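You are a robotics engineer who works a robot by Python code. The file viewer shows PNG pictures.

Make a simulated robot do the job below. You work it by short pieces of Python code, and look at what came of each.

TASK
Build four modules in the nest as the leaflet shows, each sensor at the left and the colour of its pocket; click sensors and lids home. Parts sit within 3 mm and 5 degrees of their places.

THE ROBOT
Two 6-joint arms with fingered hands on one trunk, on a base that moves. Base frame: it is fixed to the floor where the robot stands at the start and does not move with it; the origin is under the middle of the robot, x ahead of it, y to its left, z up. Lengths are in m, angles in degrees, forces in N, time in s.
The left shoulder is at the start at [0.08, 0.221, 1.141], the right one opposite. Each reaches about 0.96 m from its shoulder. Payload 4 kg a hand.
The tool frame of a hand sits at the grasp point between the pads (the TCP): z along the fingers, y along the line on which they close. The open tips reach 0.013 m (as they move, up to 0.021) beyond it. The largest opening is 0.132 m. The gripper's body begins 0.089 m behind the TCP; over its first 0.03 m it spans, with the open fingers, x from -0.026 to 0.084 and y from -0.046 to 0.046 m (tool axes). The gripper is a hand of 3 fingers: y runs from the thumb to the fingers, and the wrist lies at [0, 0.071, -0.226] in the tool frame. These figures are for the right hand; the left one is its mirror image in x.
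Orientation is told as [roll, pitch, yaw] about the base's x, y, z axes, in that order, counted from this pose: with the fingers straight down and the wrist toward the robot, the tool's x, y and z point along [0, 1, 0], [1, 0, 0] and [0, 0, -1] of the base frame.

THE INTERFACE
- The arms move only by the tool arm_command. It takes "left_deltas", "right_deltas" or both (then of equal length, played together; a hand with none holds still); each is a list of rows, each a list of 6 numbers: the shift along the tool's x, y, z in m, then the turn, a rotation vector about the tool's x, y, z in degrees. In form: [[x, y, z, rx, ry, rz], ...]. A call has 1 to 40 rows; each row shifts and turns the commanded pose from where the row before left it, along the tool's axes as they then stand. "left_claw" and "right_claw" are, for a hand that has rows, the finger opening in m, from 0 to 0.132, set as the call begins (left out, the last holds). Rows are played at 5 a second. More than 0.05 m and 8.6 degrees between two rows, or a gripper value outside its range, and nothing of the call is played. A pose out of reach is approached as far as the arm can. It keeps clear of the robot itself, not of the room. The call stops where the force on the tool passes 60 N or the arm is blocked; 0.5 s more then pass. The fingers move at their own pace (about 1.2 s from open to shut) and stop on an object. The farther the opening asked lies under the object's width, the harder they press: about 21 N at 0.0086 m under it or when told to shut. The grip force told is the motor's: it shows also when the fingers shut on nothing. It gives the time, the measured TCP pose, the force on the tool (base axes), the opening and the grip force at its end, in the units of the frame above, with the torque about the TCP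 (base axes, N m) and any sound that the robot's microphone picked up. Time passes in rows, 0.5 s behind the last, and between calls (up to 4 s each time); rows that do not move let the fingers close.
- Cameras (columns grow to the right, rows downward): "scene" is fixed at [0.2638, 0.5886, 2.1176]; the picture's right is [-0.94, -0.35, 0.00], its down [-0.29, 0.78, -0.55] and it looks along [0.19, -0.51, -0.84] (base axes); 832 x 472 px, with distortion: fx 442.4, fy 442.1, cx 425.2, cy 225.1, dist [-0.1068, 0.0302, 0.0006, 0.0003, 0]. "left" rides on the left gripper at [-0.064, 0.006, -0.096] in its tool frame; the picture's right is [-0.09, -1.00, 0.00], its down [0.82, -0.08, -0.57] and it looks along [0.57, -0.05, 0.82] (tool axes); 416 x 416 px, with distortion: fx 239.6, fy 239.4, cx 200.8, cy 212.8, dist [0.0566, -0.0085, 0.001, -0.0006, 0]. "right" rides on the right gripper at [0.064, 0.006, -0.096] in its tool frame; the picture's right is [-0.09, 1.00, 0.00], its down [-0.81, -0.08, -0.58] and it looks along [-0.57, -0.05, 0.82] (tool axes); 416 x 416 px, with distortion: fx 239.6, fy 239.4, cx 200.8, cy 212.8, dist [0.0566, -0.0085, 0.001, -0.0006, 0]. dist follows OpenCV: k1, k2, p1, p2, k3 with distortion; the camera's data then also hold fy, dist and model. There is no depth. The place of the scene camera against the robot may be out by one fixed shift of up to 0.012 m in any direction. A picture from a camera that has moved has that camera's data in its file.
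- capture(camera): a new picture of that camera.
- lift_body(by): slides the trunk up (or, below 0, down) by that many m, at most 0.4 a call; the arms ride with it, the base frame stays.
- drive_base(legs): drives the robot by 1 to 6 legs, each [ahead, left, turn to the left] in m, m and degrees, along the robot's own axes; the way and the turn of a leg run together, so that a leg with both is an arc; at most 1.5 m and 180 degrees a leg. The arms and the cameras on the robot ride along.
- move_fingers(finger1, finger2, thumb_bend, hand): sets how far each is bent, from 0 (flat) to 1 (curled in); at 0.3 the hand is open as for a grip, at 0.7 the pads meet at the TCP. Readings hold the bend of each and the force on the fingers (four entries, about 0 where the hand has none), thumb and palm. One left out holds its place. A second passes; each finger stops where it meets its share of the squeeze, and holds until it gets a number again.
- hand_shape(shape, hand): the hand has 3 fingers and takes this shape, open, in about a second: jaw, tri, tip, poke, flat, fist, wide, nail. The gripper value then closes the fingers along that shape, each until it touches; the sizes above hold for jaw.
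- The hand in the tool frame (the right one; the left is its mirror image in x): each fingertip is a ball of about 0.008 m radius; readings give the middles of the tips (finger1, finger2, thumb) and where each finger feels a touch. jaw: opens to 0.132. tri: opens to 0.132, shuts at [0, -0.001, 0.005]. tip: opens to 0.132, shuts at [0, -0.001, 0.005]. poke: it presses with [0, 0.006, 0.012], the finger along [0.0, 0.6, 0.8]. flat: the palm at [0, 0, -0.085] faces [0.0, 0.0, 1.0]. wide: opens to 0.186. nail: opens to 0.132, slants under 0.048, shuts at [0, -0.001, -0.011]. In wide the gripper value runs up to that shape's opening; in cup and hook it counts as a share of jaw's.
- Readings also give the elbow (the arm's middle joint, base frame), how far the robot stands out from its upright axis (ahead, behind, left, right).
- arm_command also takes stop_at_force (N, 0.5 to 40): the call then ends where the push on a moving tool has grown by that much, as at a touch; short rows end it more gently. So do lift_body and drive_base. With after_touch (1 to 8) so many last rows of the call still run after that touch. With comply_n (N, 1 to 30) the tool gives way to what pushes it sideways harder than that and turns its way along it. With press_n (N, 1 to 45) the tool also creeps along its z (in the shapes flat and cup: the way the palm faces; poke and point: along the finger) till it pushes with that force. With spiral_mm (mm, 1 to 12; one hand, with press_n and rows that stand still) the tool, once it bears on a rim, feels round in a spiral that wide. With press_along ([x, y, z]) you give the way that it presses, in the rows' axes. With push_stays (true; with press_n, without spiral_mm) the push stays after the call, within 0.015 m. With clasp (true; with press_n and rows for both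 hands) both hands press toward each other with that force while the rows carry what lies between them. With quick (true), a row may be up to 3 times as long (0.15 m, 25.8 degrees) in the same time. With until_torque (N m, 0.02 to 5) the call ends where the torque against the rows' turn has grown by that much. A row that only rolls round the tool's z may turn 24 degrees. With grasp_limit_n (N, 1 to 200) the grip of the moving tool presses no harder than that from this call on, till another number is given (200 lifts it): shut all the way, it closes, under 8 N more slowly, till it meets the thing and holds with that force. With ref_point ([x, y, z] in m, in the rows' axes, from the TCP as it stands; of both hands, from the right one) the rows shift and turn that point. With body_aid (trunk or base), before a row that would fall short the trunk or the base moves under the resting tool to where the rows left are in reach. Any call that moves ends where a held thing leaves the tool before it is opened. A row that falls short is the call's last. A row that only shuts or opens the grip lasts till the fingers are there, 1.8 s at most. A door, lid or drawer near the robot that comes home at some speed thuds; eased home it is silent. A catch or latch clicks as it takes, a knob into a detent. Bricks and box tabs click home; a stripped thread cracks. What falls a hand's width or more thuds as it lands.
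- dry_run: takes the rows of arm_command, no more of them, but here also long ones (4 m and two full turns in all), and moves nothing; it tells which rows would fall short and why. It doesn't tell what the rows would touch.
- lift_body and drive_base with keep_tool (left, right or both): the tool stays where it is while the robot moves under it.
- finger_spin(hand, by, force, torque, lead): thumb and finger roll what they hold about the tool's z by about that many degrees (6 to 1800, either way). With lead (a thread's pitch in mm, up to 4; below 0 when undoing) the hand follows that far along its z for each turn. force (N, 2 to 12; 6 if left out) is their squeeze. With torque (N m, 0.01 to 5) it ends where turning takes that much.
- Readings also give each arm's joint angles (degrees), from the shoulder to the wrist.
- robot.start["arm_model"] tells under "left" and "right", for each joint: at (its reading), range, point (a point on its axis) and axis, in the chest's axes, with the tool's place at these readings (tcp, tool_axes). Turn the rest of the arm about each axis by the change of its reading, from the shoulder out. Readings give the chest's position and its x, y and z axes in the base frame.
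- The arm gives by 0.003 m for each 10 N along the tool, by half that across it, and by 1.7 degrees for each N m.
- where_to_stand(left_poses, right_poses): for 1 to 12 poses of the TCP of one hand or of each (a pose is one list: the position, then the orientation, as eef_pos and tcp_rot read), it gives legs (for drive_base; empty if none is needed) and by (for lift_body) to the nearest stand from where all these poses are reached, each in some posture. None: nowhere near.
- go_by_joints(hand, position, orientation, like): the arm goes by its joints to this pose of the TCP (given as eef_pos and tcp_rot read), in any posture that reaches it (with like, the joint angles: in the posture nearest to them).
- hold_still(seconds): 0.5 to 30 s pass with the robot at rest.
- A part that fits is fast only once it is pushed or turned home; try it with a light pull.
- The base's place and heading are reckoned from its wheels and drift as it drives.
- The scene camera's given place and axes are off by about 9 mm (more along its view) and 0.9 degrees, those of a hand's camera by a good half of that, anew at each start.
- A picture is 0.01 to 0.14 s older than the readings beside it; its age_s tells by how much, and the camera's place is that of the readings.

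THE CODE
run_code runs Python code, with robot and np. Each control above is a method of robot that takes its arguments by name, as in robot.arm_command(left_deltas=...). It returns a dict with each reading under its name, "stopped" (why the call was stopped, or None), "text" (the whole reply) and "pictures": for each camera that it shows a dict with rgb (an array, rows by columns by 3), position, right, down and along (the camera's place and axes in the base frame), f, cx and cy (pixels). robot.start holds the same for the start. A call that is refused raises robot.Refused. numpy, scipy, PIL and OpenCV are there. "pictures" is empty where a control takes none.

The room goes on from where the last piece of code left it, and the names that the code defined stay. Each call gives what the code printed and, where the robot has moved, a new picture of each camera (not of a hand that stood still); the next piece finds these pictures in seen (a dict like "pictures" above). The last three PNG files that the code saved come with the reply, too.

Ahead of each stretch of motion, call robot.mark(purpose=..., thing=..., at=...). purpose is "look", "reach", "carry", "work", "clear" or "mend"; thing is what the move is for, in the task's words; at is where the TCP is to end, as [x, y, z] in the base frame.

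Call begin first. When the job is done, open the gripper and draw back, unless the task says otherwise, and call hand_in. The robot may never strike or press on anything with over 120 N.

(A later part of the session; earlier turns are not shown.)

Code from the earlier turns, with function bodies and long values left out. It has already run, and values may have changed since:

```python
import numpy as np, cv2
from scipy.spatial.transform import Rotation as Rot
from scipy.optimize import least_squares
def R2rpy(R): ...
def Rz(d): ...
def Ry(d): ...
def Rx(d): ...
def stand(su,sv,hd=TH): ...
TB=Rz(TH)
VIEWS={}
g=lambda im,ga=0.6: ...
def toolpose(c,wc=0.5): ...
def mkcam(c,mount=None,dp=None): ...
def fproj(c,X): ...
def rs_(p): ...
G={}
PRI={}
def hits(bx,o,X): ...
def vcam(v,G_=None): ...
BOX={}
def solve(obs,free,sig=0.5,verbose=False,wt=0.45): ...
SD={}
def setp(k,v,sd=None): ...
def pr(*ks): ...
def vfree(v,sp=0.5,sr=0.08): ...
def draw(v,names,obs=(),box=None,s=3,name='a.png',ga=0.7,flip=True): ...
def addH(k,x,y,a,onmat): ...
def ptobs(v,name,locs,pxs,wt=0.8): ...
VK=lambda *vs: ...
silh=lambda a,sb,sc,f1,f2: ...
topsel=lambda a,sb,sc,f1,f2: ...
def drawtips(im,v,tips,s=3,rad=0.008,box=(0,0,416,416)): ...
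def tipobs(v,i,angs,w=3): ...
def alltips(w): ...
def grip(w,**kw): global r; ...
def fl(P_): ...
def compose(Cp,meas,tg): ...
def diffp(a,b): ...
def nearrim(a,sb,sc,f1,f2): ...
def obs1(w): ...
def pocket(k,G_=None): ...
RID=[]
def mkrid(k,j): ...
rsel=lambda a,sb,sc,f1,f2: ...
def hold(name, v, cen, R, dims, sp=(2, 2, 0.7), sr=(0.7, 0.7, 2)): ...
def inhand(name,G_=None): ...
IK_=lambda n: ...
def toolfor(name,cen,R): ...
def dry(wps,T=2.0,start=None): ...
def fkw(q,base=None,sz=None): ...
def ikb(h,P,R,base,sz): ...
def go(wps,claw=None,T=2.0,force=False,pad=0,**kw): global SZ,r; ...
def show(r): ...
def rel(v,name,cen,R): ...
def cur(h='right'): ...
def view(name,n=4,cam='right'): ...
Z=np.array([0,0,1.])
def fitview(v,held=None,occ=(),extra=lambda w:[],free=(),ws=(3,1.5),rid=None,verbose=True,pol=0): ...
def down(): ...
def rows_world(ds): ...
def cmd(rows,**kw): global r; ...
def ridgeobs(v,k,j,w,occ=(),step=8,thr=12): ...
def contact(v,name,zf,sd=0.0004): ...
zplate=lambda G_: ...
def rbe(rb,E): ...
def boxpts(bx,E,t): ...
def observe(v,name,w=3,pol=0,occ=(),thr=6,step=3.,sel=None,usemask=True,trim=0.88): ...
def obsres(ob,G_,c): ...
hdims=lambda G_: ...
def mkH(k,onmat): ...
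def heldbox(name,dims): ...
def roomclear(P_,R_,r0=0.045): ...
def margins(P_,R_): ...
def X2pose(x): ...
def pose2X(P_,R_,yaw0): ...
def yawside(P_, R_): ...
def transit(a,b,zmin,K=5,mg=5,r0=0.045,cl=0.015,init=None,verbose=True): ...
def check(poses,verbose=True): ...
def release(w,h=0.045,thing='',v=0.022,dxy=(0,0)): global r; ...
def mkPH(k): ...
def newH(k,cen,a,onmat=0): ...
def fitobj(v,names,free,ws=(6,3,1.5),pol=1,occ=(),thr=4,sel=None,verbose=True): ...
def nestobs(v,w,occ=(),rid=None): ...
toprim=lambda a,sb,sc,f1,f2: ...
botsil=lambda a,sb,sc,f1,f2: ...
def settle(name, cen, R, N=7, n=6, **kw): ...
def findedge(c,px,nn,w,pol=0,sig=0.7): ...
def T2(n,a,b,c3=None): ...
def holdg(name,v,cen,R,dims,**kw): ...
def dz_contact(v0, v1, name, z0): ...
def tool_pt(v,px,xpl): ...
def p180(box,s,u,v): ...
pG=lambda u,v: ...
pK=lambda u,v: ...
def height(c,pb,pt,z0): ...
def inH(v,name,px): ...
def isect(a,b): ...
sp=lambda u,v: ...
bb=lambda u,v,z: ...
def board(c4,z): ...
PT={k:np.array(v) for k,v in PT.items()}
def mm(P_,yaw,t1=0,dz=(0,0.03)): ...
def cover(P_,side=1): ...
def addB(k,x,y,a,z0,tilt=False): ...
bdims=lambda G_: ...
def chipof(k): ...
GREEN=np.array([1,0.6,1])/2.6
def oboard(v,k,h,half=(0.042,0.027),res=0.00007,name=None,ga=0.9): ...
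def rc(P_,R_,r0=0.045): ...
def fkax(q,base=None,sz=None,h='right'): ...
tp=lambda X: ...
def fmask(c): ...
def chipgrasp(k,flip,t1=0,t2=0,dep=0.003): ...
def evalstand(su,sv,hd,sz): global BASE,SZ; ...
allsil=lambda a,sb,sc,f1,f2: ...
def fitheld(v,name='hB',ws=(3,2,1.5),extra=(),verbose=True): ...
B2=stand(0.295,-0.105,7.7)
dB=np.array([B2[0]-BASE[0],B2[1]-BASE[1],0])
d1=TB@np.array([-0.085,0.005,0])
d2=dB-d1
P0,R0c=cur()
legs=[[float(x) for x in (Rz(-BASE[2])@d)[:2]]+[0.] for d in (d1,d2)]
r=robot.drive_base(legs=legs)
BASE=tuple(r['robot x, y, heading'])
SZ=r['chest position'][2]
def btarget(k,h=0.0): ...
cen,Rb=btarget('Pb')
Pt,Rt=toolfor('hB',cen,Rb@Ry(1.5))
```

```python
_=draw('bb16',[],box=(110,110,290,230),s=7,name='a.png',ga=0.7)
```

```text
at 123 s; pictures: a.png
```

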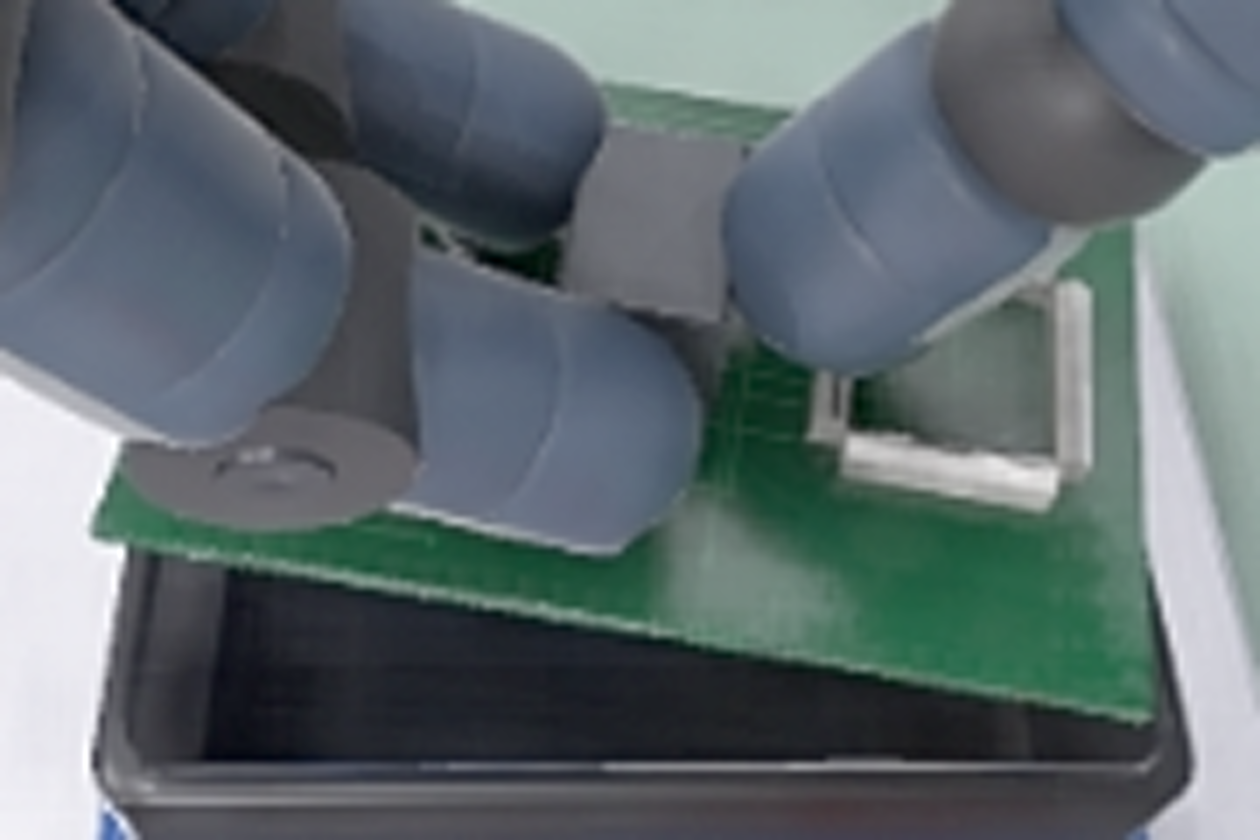

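```python
def fitpts(v,name,free,pts,lines,sig=0.4):
    # pts: (boxname,(sx,sy,sz),px); lines: (boxname,(s0),(s1),px)
    sc=np.array([PRI[k][1] for k in free]); x0=np.array([G[k] for k in free])
    def f(x):
        G_=dict(G); G_.update(zip(free,x0+x*sc)); c=vcam(v,G_); e=[]
        def P(k,s): b=BOX[k](G_,c); return fproj(c,b[0]+b[1]@(np.array(b[2])*s))
        for k,s,p in pts: e+=list((P(k,s)-p)/sig)
        for k,s0,s1,p in lines:
            a,b=P(k,s0),P(k,s1); t=(b-a)/np.linalg.norm(b-a); e.append(((p-a)[0]*t[1]-(p-a)[1]*t[0])/sig)
        return np.r_[e,[(G_[k]-PRI[k][0])/PRI[k][1] for k in free]]
    s_=least_squares(f,np.zeros(len(free))); G.update(zip(free,x0+s_.x*sc)); SD.update(zip(free,np.sqrt(np.diag(np.linalg.pinv(s_.jac.T@s_.jac)))*sc)); print('res',np.round(s_.fun[:-len(free)]*sig,1)); pr(*free)
bx=(110,110,290,230); q=lambda u,v:np.array(p180(bx,7,u,v))
c=vcam('bb16'); b=BOX['hB'](G,c); print('near side y sign',np.sign((c['position']-b[0])@b[1][:,1]))
for i in range(3): PRI['hB_r%d'%i]=(0,15); PRI['hB_t%d'%i]=(0,3)
sy=int(np.sign((c['position']-b[0])@b[1][:,1]))
fitpts('bb16','hB',IK_('hB'),[('hB',(-1,sy,-1),q(91,537)),('hB',(1,sy,-1),q(1152,724)),('hBc',(1,sy,1),q(724,320)),('hBc',(1,-sy,1),q(752,146))],
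 [('hB',(-1,-sy,1),(1,-sy,1),q(610,86)),('hB',(-1,-sy,1),(1,-sy,1),q(790,114)),('hB',(1,-1,1),(1,1,1),q(1137,230)),('hB',(1,-1,1),(1,1,1),q(1143,500)),('hB',(-1,-1,1),(-1,1,1),q(122,450)),('hBc',(-1,-sy,1),(1,-sy,1),q(620,124)),('hBc',(-1,-1,1),(-1,1,1),q(562,270))])
print(np.degrees(Rot.from_matrix(BOX['hB'](G,c)[1]).as_euler('xyz')),inhand('hB')[0])
N0=(G['nx'],G['ny'],G['na'])
for k,s in (('nx',0.01),('ny',0.01),('na',1.5)): PRI[k]=(G[k],s)
G['nx']-=0.003; G['ny']+=0.004
for w in (6,3,1.5):
    O=nestobs('bb16',w,['hB','HPb','HPp','HPr','HPy'])+[observe('bb16',k,w,1,['hB'],sel=lambda a,sb,sc,f1,f2:f1!=f2) for k in ('HPb','HPp')]
    solve(O,['nx','ny','na'],verbose=w<2)
pr('nx','ny','na'); print(N0)
_=draw('bb16',['hB','hBc','HPb','HPp'],O,box=(60,0,416,260),s=4,name='a.png',ga=0.6)
```

```text
near side y sign -1.0
res [-0.5 -0.5  0.7 -0.2 -0.6 -0.6 -0.4  1.   0.4  0.2 -0.2  0.4 -0.1 -0.7
 -0.9]
hB_t0=-1.7125(0.0775)  hB_t1=1.2547(0.1530)  hB_t2=-0.4874(0.2441)  hB_r0=-1.5046(0.4037)  hB_r1=5.0246(0.3314)  hB_r2=-13.5647(0.2311)
[  -0.71694378   -1.68560404 -110.57240118] [-0.00198287 -0.00104354  0.01785554]
bb16 nest:25/0.47 Pp1:8/0.23 HPb:64/0.08 HPp:64/0.56
nx=0.6997(0.0001)  ny=0.0022(0.0001)  na=80.3668(0.0899)
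(np.float64(0.7047683593820021), np.float64(-0.00222789516415506), np.float64(80.12411119435865))
at 123 s; pictures: a.png
```

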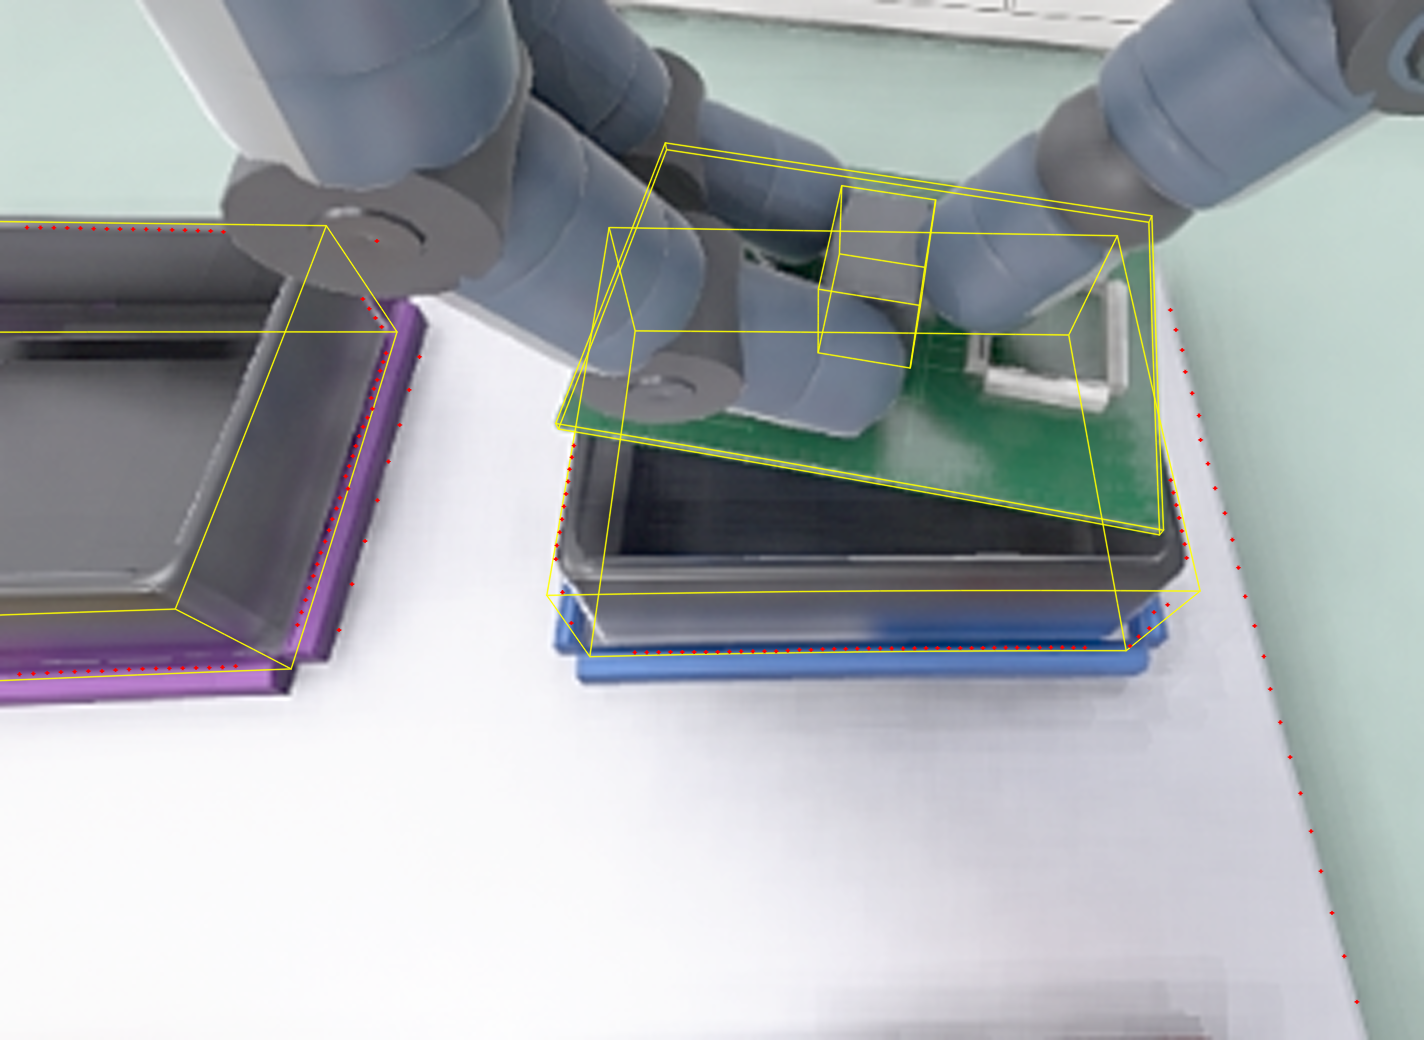

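```python
ALLR=[k+str(i) for k in ('Pb','Pp','Pr','Py') for i in range(4)]
HS=['HPb','HPp','HPr','HPy']
def ridgeout(v,k,j,w,occ=(),step=6,thr=12):
    def pts(G_,idx,t):
        R=Rz(G_['na']+90*j); d,l=(G_['pW'],G_['pL']) if j%2==0 else (G_['pL'],G_['pW'])
        cs=np.array([[0,0],[0,G_['rh']-G_['rch']],[G_['rch'],G_['rh']],[G_['rw'],G_['rh']],[G_['rw'],0]])
        return pocket(k,G_)+np.c_[t*l/2,d/2+cs[idx,0],cs[idx,1]]@R.T
    c=vcam(v); X=pts(G,np.arange(5),np.zeros(5)); d=(X-c['position'])@Rz(G['na']+90*j); an=np.arctan2(d[:,1],-d[:,2])
    e=pts(G,np.array([0,0]),np.array([-.8,.8]))
    if ((e-c['position'])@c['along']).min()<0.02: return None
    n=int(np.clip(np.linalg.norm(np.diff(fproj(c,e),axis=0))/step,3,30)); t=np.linspace(-.85,.85,n); idx=np.repeat(an.argmax(),n)
    X=pts(G,idx,t); px=fproj(c,X); tg=fproj(c,pts(G,idx,t+.01))-px; tg/=np.linalg.norm(tg,axis=1,keepdims=True); nn=np.stack([-tg[:,1],tg[:,0]],1)
    nn*=np.sign(((px-fproj(c,pts(G,np.repeat(an.argmin(),n),t)))*nn).sum(1))[:,None]
    dz=(X-c['position'])@c['along']; ok=(px>3).all(1)&(px<412).all(1)&(np.linalg.norm(X-c['position'],axis=1)<dz*1.75)
    ok&=fmask(VIEWS[v])[np.clip(px[:,1].astype(int),0,415),np.clip(px[:,0].astype(int),0,415)]==0
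    for o in list(occ)+HS:
        b=BOX[o](G,c); ok&=~hits((b[0],b[1],np.array(b[2])+0.001,b[3]),c['position'],X)
    if not ok.any(): return None
    me,stg=findedge(VIEWS[v],px[ok],nn[ok],w,np.ones(3)/3); kk=stg>thr
    if not kk.any(): return None
    idx,t,nn,me=idx[ok][kk],t[ok][kk],nn[ok][kk],me[kk]
    return dict(v=v,name=k+str(j),me=me,fn=lambda G_,c:((fproj(c,pts(G_,idx,t))-me)*nn).sum(1))
def nestobs2(v,w,occ=()):
    return [observe(v,'nest',w,0,list(occ)+HS,sel=toprim,step=8)]+[ridgeout(v,k[:2],int(k[2]),w,occ) for k in RID]
def fitnest(v,free,occ=(),ws=(4,2,1.5),extra=lambda w:[]):
    for w in ws:
        O=nestobs2(v,w,occ)+extra(w); solve(O,free,verbose=w==ws[-1])
    pr(*free); return O
VIEWS['bb16']['mask']=np.zeros((416,416),np.uint8); m=fmask({'rgb':VIEWS['bb16']['rgb']}); m[:125]=0; VIEWS['bb16']['mask']=m
O=fitnest('bb16',['nx','ny','na','bb16_d3','bb16_d4','bb16_d5'],['hB'])
_=draw('bb16',['hB','hBc','HPb','HPp'],O,box=(60,0,416,260),s=4,name='a.png',ga=0.6)
```

```text
bb16 nest:25/0.18 Pp0:9/0.14 Pp1:11/0.07 Pb0:18/0.09
nx=0.7012(0.0005)  ny=0.0018(0.0005)  na=80.2290(0.1150)  bb16_d3=0.0090(0.4994)  bb16_d4=-0.0100(0.4994)  bb16_d5=-0.1812(0.2700)
at 123 s; pictures: a.png
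```

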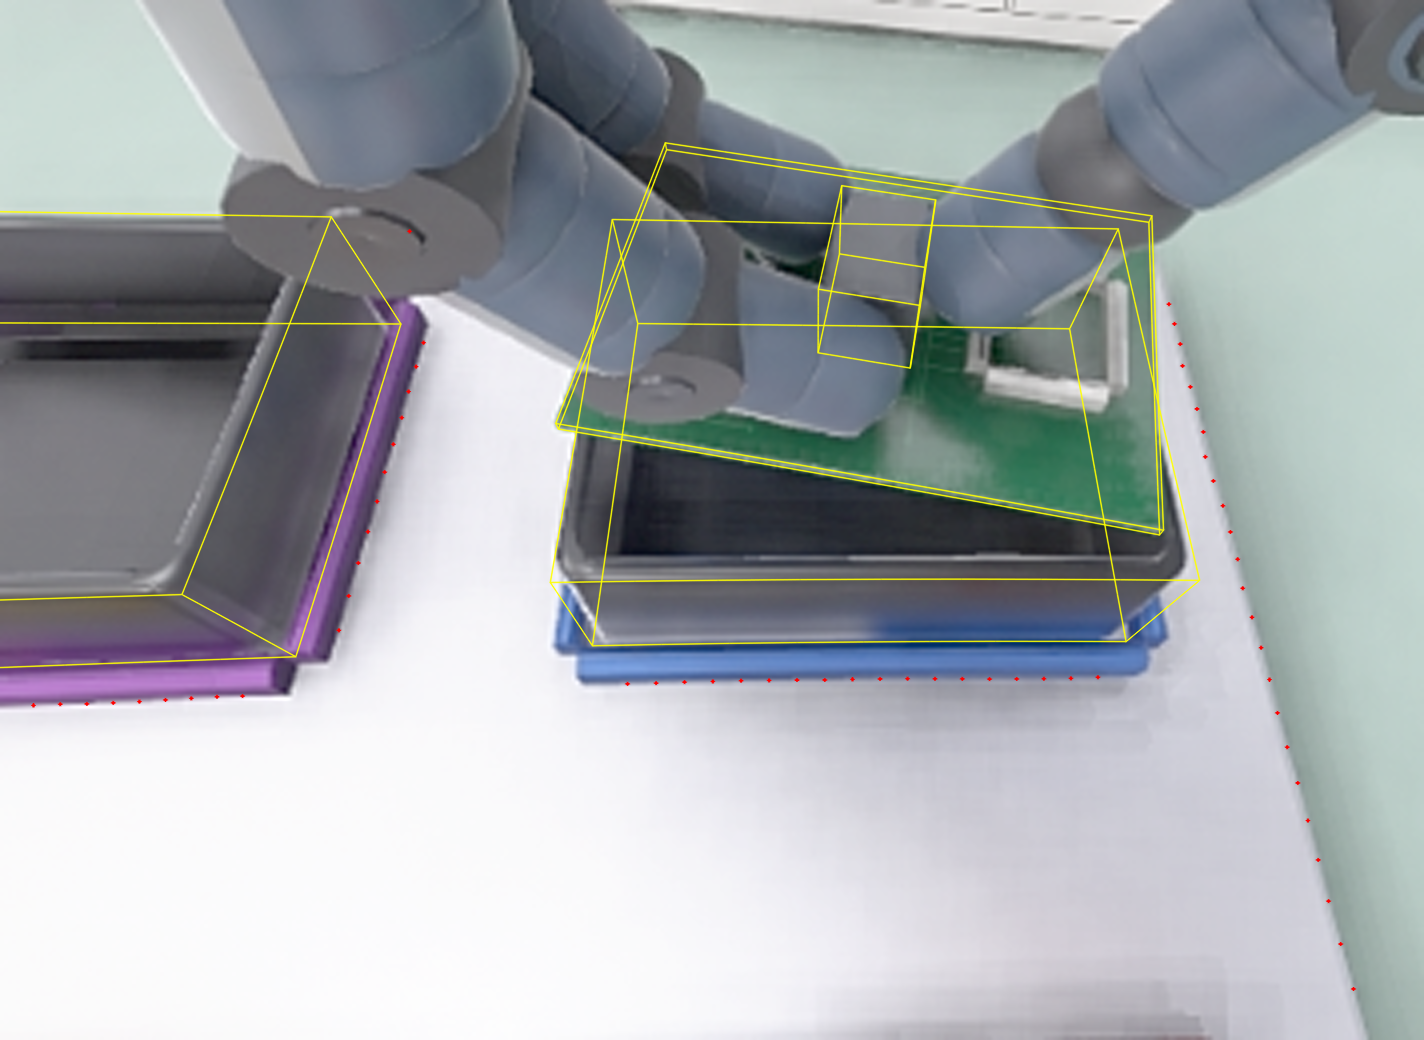

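```python
DRIFT=(np.array([N0[0],N0[1],0]),np.array([G['nx'],G['ny'],0]),G['na']-N0[2])
def drift(p): return DRIFT[1]+Rz(DRIFT[2])@(np.array(p,float)-DRIFT[0])
for k in PT: PT[k]=drift(PT[k])
for k in ('BA','BC','BD'):
    p=drift([G[k+'x'],G[k+'y'],0]); setp(k+'x',p[0],0.01); setp(k+'y',p[1],0.01)
for k in ('nx','ny'): PRI[k]=(G[k],0.0005)
PRI['na']=(G['na'],0.12)
cen,Rb=btarget('Pb'); Pt,Rt=toolfor('hB',cen,Rb); print(np.round(R2rpy(Rt),1),np.round(margins(Pt,Rt)[0]))
go([(Pt+Z*0.0255,Rt,0.02,5)],T=1,pad=0); print(r['right_fingertips'],r['right_touch'])
c=view('bb17'); _=draw('bb17',['hB','hBc','HPb'],box=(110,110,290,230),s=7,name='a.png',ga=0.6)
```

```text
[-2.   2.7 94. ] [ 92.  92. 100.  27.  73. 108.  19.]
rows 4 margins [ 92  90  92  17  77 104  22] max step 2.7 room 0.127 q_end [-15  24   0  55 -41 -92 -68]
t 124.7 stopped None | P [0.739, -0.0668, 0.9307] rpy [-2.3, 2.8, 94.0] F [0.1, 0.4, 0.3] M [-0.03, 0.02, -0.02] open 0.0106 grip 6.6 ff [0.8, 3.6, 0.0, 0.0, 4.4, 0.0]
   err mm/deg [-0.6 -0.3  0.6] [-0.07 -0.27 -0.03]
[[0.0121, 0.005, 0.0054], [-0.0116, 0.0108, 0.0043], [0.0002, -0.0128, 0.0032]] [[0.0052, 0.0044, 0.005], [-0.0101, 0.0032, 0.0035], [-0.0016, -0.0077, 0.0041]]
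at 125 s; pictures: scene, right, a.png
```

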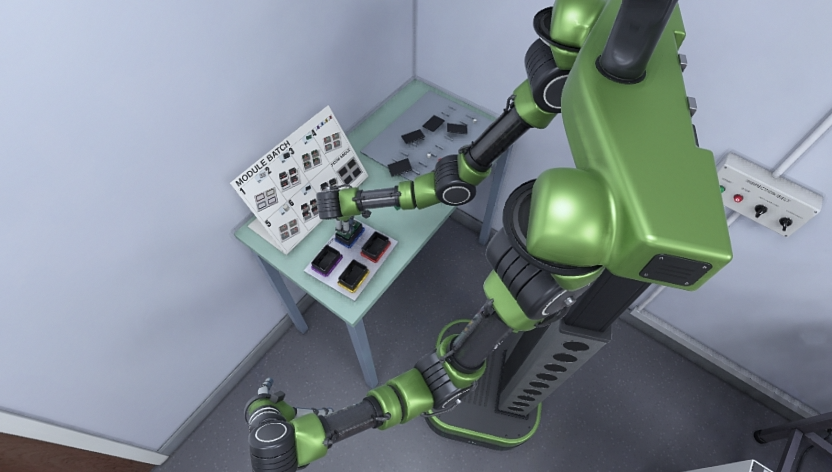

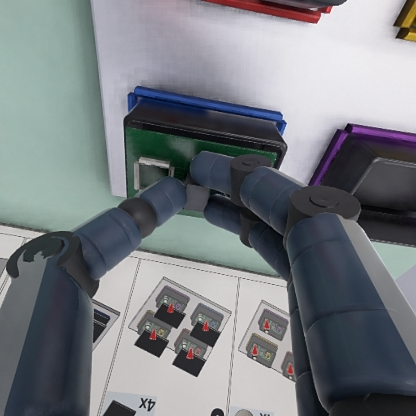

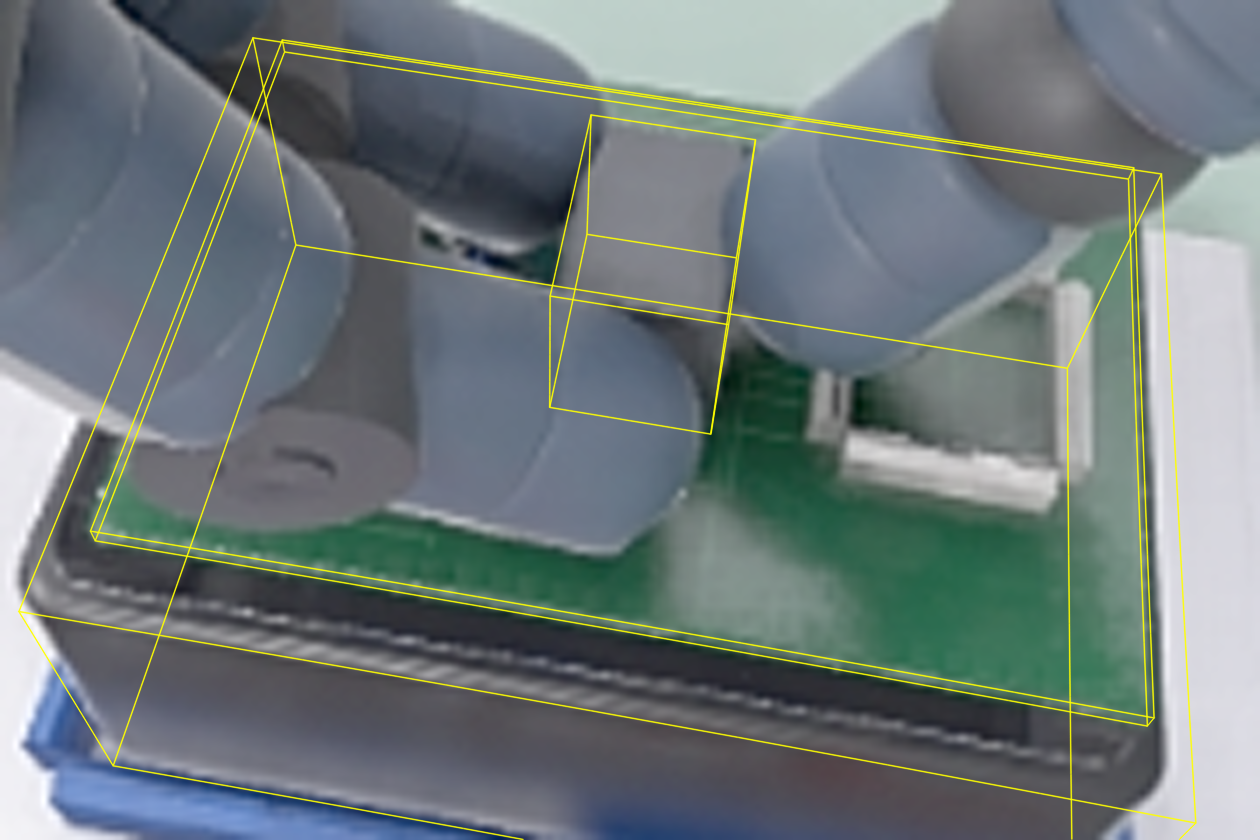

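```python
def maskfix(v,top=125):
    m=fmask({'rgb':VIEWS[v]['rgb']}); m[:top]=0; VIEWS[v]['mask']=m
maskfix('bb17')
hs=lambda v,ks,occ:(lambda w:[observe(v,k,min(w,2),1,occ,sel=toprim,trim=.8) for k in ks])
O=fitnest('bb17',vfree('bb17')+['nx','ny','na'],['hB'],extra=hs('bb17',['HPb'],['hB']))
cen,Rb=btarget('Pb'); rel('bb17','hB',cen,Rb)
def fingerpts(tips,slant=48,n=8,L=0.035):
    o=[]
    for i,t in enumerate(tips):
        s=-1 if i==2 else 1; o.append(np.array(t)+np.linspace(0,L,n)[:,None]*np.array([0,s*np.sin(np.radians(slant)),-np.cos(np.radians(slant))]))
    return np.array(o)
WALL=0.0027
def wallclear(k,P_,R_,tips,rad=0.008):
    b=BOX['H'+k](G,None); X=(P_+fingerpts(tips,n=36)@R_.T-b[0])@b[1]; h=np.array(b[2]); dz=np.maximum(X[...,2]-h[2],0)
    dx=np.maximum(h[0]-WALL-np.abs(X[...,0]),0); dy=np.maximum(h[1]-WALL-np.abs(X[...,1]),0)
    return np.round((np.stack([np.hypot(dx,dz).min(1),np.hypot(dy,dz).min(1)])-rad)*1e3,1)
Pt,Rt=toolfor('hB',cen,Rb); print(Pt,wallclear('Pb',Pt,Rt,r['right_fingertips']),wallclear('Pb',Pt+Z*0.002,Rt,r['right_fingertips']))
_=draw('bb17',['hB','HPb'],O,box=(60,0,416,260),s=4,name='a.png',ga=0.6)
```

```text
bb17 nest:22/0.19 Pp0:9/0.23 Pp1:8/0.21 Pb0:18/0.18 Py1:3/0.39 Py2:1/0.56 Pr2:14/0.23 HPb:6/0.54
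bb17_d0=-0.0081(0.0770)  bb17_d1=-0.0090(0.0784)  bb17_d2=-0.0106(0.0714)  bb17_d3=-0.0327(0.3605)  bb17_d4=-0.5948(0.3629)  bb17_d5=-0.6476(0.2277)  nx=0.7012(0.0004)  ny=0.0024(0.0004)  na=80.2780(0.0889)
held - target [mm, target axes] [ 1.58  0.05 25.63] rot [ 0.2  -0.01 -0.08]
[ 0.73970017 -0.06583719  0.90464621] [[ 7.5  1.3  6.7]
 [-2.5 10.9 14.8]] [[ 9.   2.9  8.1]
 [-1.9 10.9 15.2]]
at 125 s; pictures: a.png
```

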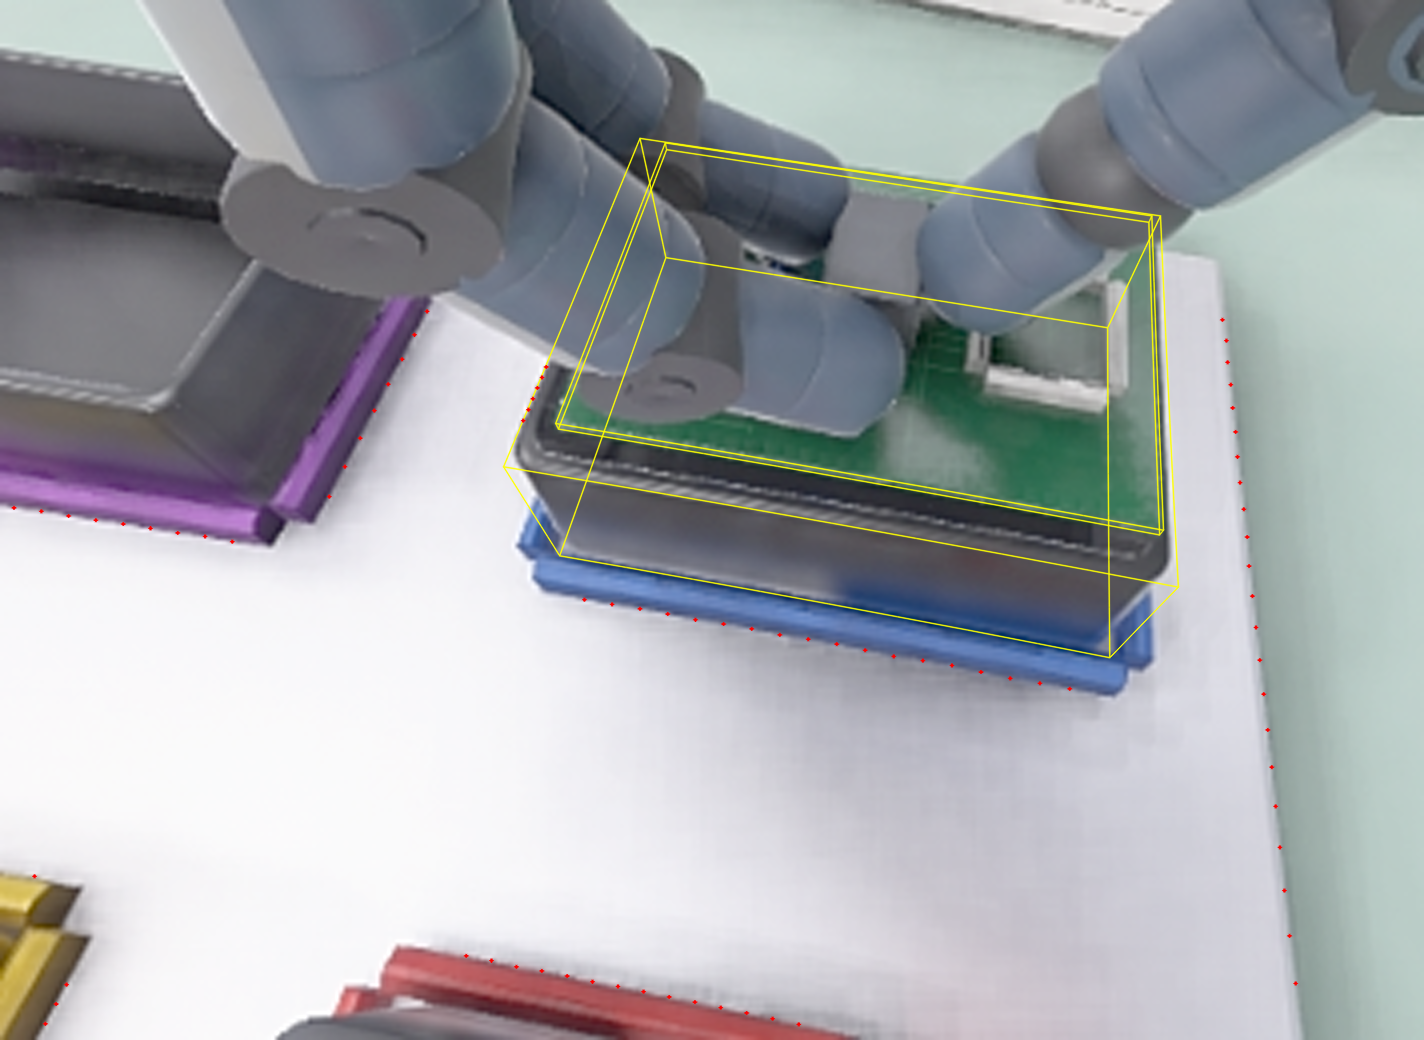

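```python
for roll in (-3,3):
    Pt,Rt=toolfor('hB',cen+Rb@np.array([0,0.0008,0.0013]),Rb@Rz(-0.5)@Rx(roll)); print(roll,wallclear('Pb',Pt,Rt,r['right_fingertips']).tolist(),np.round(margins(Pt,Rt)[0]))
roll=-3; Pt,Rt=toolfor('hB',cen+Rb@np.array([0,0.0008,0.0013]),Rb@Rz(-0.5)@Rx(roll))
assert wallclear('Pb',Pt,Rt,r['right_fingertips']).min()>-0.6
P1,R1=toolfor('hB',cen+Rb@np.array([0,0.0002,0.023]),Rb@Rx(-1))
go([(P1,R1,0.004),(Pt+Z*0.006,Rt,0.006),(Pt,Rt,0.004)],T=1,stop_at_force=2.5); print(r['right_fingertips'],r['right_touch'])
c=view('bb18'); maskfix('bb18'); O=fitnest('bb18',vfree('bb18'),['hB']); rel('bb18','hB',cen,Rb); _=draw('bb18',['hB','HPb'],box=(100,90,300,230),s=6,name='a.png',ga=0.6)
```

```text
-3 [[9.2, 2.3, 7.4], [0.2, 9.3, 13.2]] [ 93.  95. 104.  27.  73. 107.  14.]
3 [[7.4, 2.3, 7.7], [-2.6, 10.7, 15.7]] [ 92.  90.  97.  27.  73. 110.  23.]
rows 6 margins [ 93  90  93  23  73 104  14] max step 3.0 room 0.114 q_end [-14  29   0  43 -39 -88 -65]
t 126.3 stopped None | P [0.742, -0.0675, 0.9055] rpy [0.9, 2.3, 93.8] F [-0.2, 0.3, -0.6] M [-0.05, 0.03, 0.0] open 0.0106 grip 7.0 ff [0.7, 3.4, 0.0, 0.0, 4.4, 0.1]
   err mm/deg [ 0.6 -1.4 -0.6] [-0.31  0.    0.09]
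[[0.0121, 0.005, 0.0054], [-0.0116, 0.0108, 0.0043], [0.0002, -0.0128, 0.0032]] [[0.0043, 0.0043, 0.0053], [-0.0101, 0.0035, 0.0043], [-0.0008, -0.0081, 0.004]]
bb18 nest:22/0.19 Pp0:6/0.19 Pp1:6/0.41 Pb0:21/0.20 Pr2:13/0.40
bb18_d0=0.0128(0.0782)  bb18_d1=0.0140(0.0787)  bb18_d2=-0.0013(0.0665)  bb18_d3=-0.4637(0.0919)  bb18_d4=0.4142(0.1609)  bb18_d5=-0.1164(0.2395)
held - target [mm, target axes] [0.21 1.14 1.09] rot [-2.99 -0.26 -0.54]
at 126 s; pictures: scene, right, a.png
```

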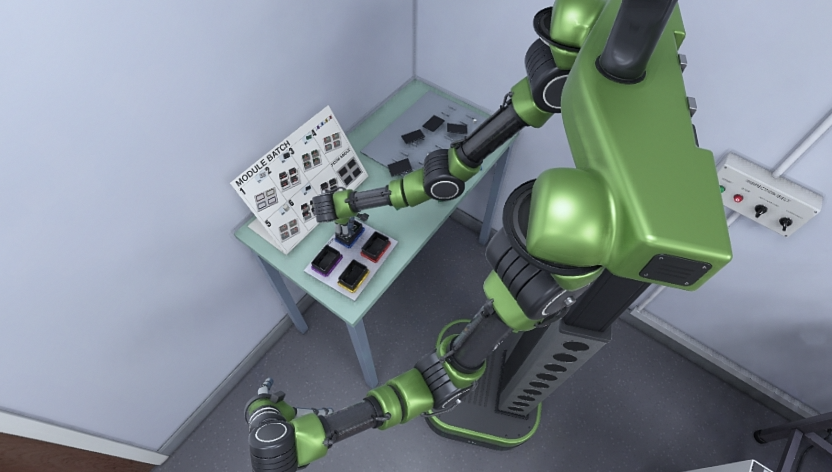

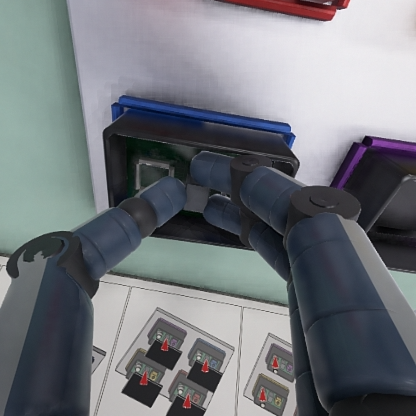

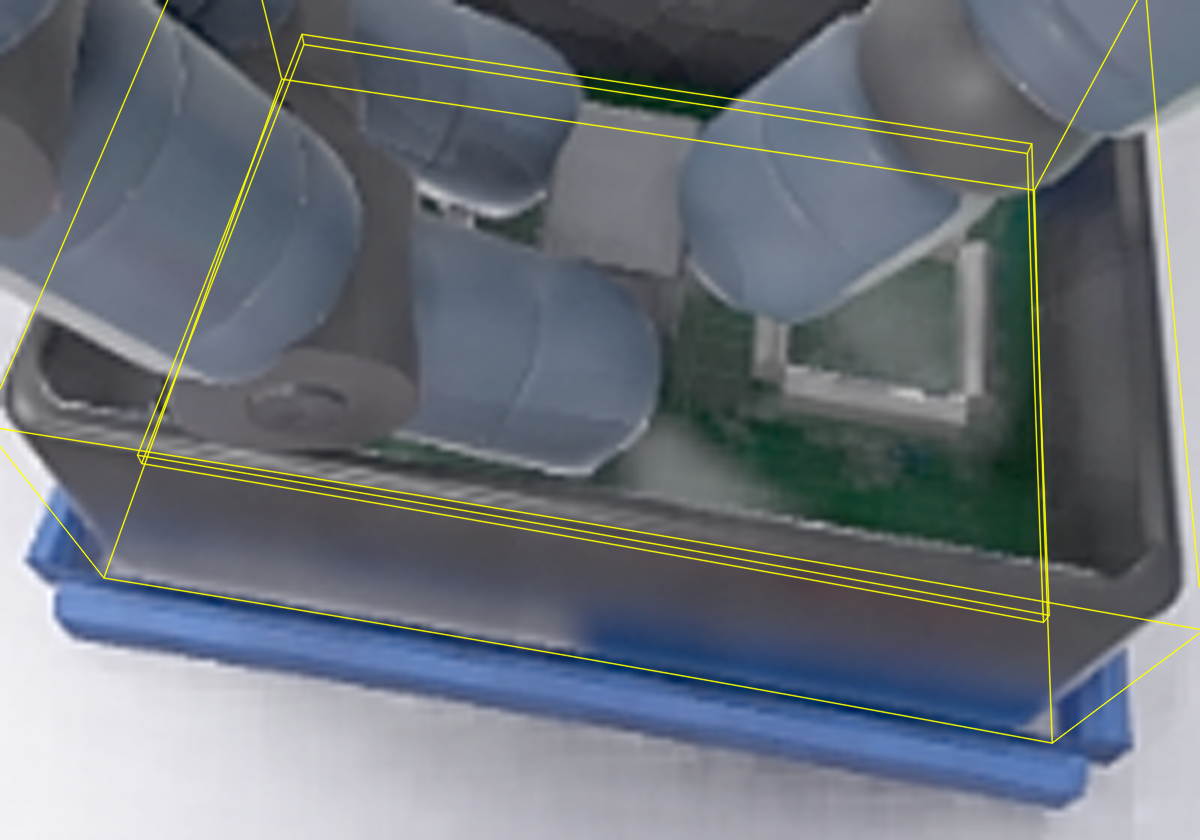

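```python
P0,R0c=cur(); robot.mark(purpose='clear',thing='board',at=fl(P0+Z*0.04)); print(r['right_bend'])
r=robot.move_fingers(thumb_bend=0.635,hand='right'); show(r); print(r['right_fingertips'],r['right_touch'],r['right_bend'])
c=view('bb19'); _=draw('bb19',['hB'],box=(100,90,300,230),s=6,name='a.png',ga=0.6)
```

```text
[0.71, 0.69, 0.66]
t 127.2 stopped None | P [0.7421, -0.0675, 0.9057] rpy [0.9, 2.3, 93.8] F [-1.1, 0.6, 0.0] M [-0.02, 0.01, -0.04] open 0.0127 grip 0.3 ff [0.2, 0.0, 0.0, 0.0, 0.1, 0.0]
Traceback (most recent call last):
  File "code103", line 2, in <module>
    r=robot.move_fingers(thumb_bend=0.635,hand='right'); show(r); print(r['right_fingertips'],r['right_touch'],r['right_bend'])
                                                                                              ~^^^^^^^^^^^^^^^
KeyError: 'right_touch'
at 127 s; pictures: scene
```

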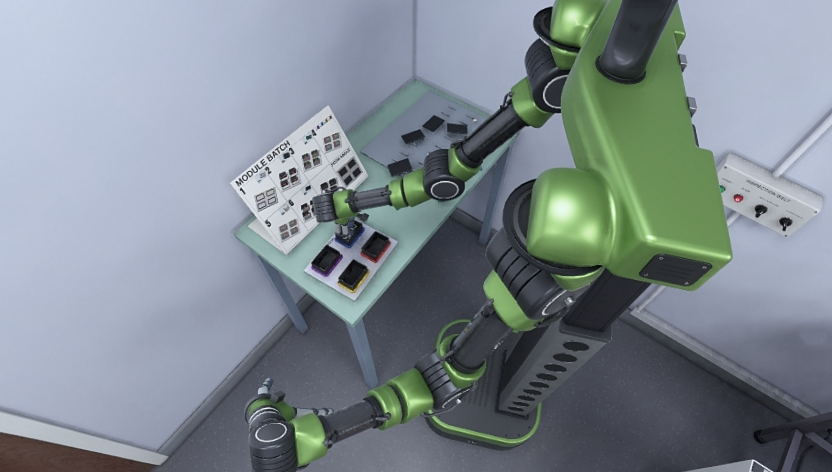

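```python
print(r['right_fingertips'],r['right_bend'])
c=view('bb19'); _=draw('bb19',['hB'],box=(100,90,300,230),s=6,name='a.png',ga=0.6)
for k in ('BA','BC','BD'): print(k,G[k+'x'],G[k+'y'],G[k+'a'])
```

```text
[[0.0121, 0.005, 0.0054], [-0.0116, 0.0108, 0.0043], [-0.0004, -0.0197, 0.0024]] [0.71, 0.69, 0.63]
BA 0.6572899765865262 -0.26564289391433826 147.83924825579248
BC 0.5160289176733636 -0.35032095609509023 -56.0
BD 0.38872501740254334 -0.7305547223177089 -115.2
at 127 s; pictures: a.png
```

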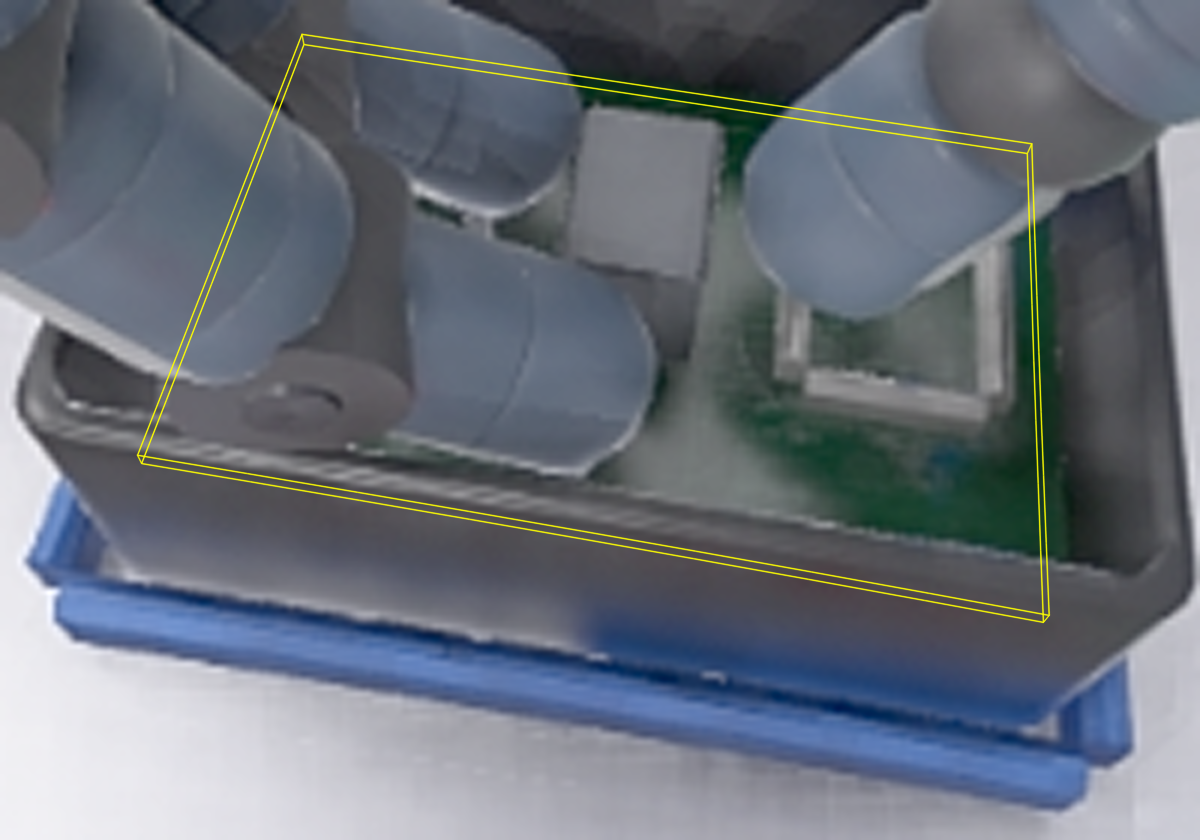

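```python
P0,R0c=cur(); go([(P0+Z*0.012,R0c,0.008),(P0+Z*0.04,R0c,0.02)],T=1)
c=view('bb20'); maskfix('bb20'); O=fitnest('bb20',vfree('bb20'))
def addPB(k):
    for n,s in (('u',1.0),('v',1.0),('a',1.5),('z',1.0)): setp('B'+k+n,0,s)
    def f(G_,c):
        p=pocket(k,G_); R_=Rz(G_['na']+180); return p+R_@np.array([G_['B'+k+'u'],G_['B'+k+'v'],12.3+G_['B'+k+'z']])*1e-3,R_@Rz(G_['B'+k+'a']),*bdims(G_)
    BOX['B'+k]=f; chipof('B'+k)
addPB('Pb')
_=draw('bb20',['BPb','BPbc','HPb'],box=(100,70,300,230),s=6,name='a.png',ga=0.6)
for k,ys in (('BD',(64.8,91)),('BC',(124,150,98,-82)),('BA',(147.8,122,174,-58))):
    print(k,[(y,round(mm(np.array([G[k+'x'],G[k+'y'],0.889]),y))) for y in ys])
for k in ('Pp','Pb','Py','Pr'):
    p=pocket(k).copy(); p[2]=0.905; print(k,[(y,round(mm(p,y))) for y in (80,106,-74,-100,-126,144,-164)])
```

```text
rows 4 margins [ 93  92  92  20  74 101  15] max step 5.5 room 0.115 q_end [-14  26   0  55 -40 -95 -71]
t 128.5 stopped None | P [0.7422, -0.0643, 0.947] rpy [0.9, 2.3, 93.8] F [0.7, 0.2, -0.8] M [-0.01, 0.0, 0.01] open 0.0142 grip 0.0 ff [0.0, 0.0, 0.0, 0.0, 0.0, 0.0]
   err mm/deg [-0.1  2.4  0.8] [-0.03 -0.    0.12]
bb20 nest:23/0.18 Pp0:11/0.20 Pp1:8/0.23 Pb0:17/0.16 Py1:3/0.32 Py2:6/0.12 Pr2:16/0.14
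bb20_d0=0.0124(0.0766)  bb20_d1=-0.0139(0.0776)  bb20_d2=-0.0149(0.0584)  bb20_d3=0.2733(0.1306)  bb20_d4=0.2612(0.1835)  bb20_d5=-0.3731(0.2722)
BD [(64.8, 13), (91, 15)]
BC [(124, 4), (150, -3), (98, 7), (-82, 0)]
BA [(147.8, 19), (122, 24), (174, 2), (-58, 3)]
Pp [(80, -23), (106, -9), (-74, 0), (-100, 14), (-126, 25), (144, 12), (-164, 6)]
Pb [(80, 10), (106, 24), (-74, 21), (-100, 35), (-126, 41), (144, 44), (-164, -3)]
Py [(80, 7), (106, 17), (-74, 34), (-100, 46), (-126, 26), (144, 38), (-164, 16)]
Pr [(80, 6), (106, 20), (-74, 22), (-100, 38), (-126, 41), (144, 43), (-164, -4)]
at 129 s; pictures: scene, right, a.png
```

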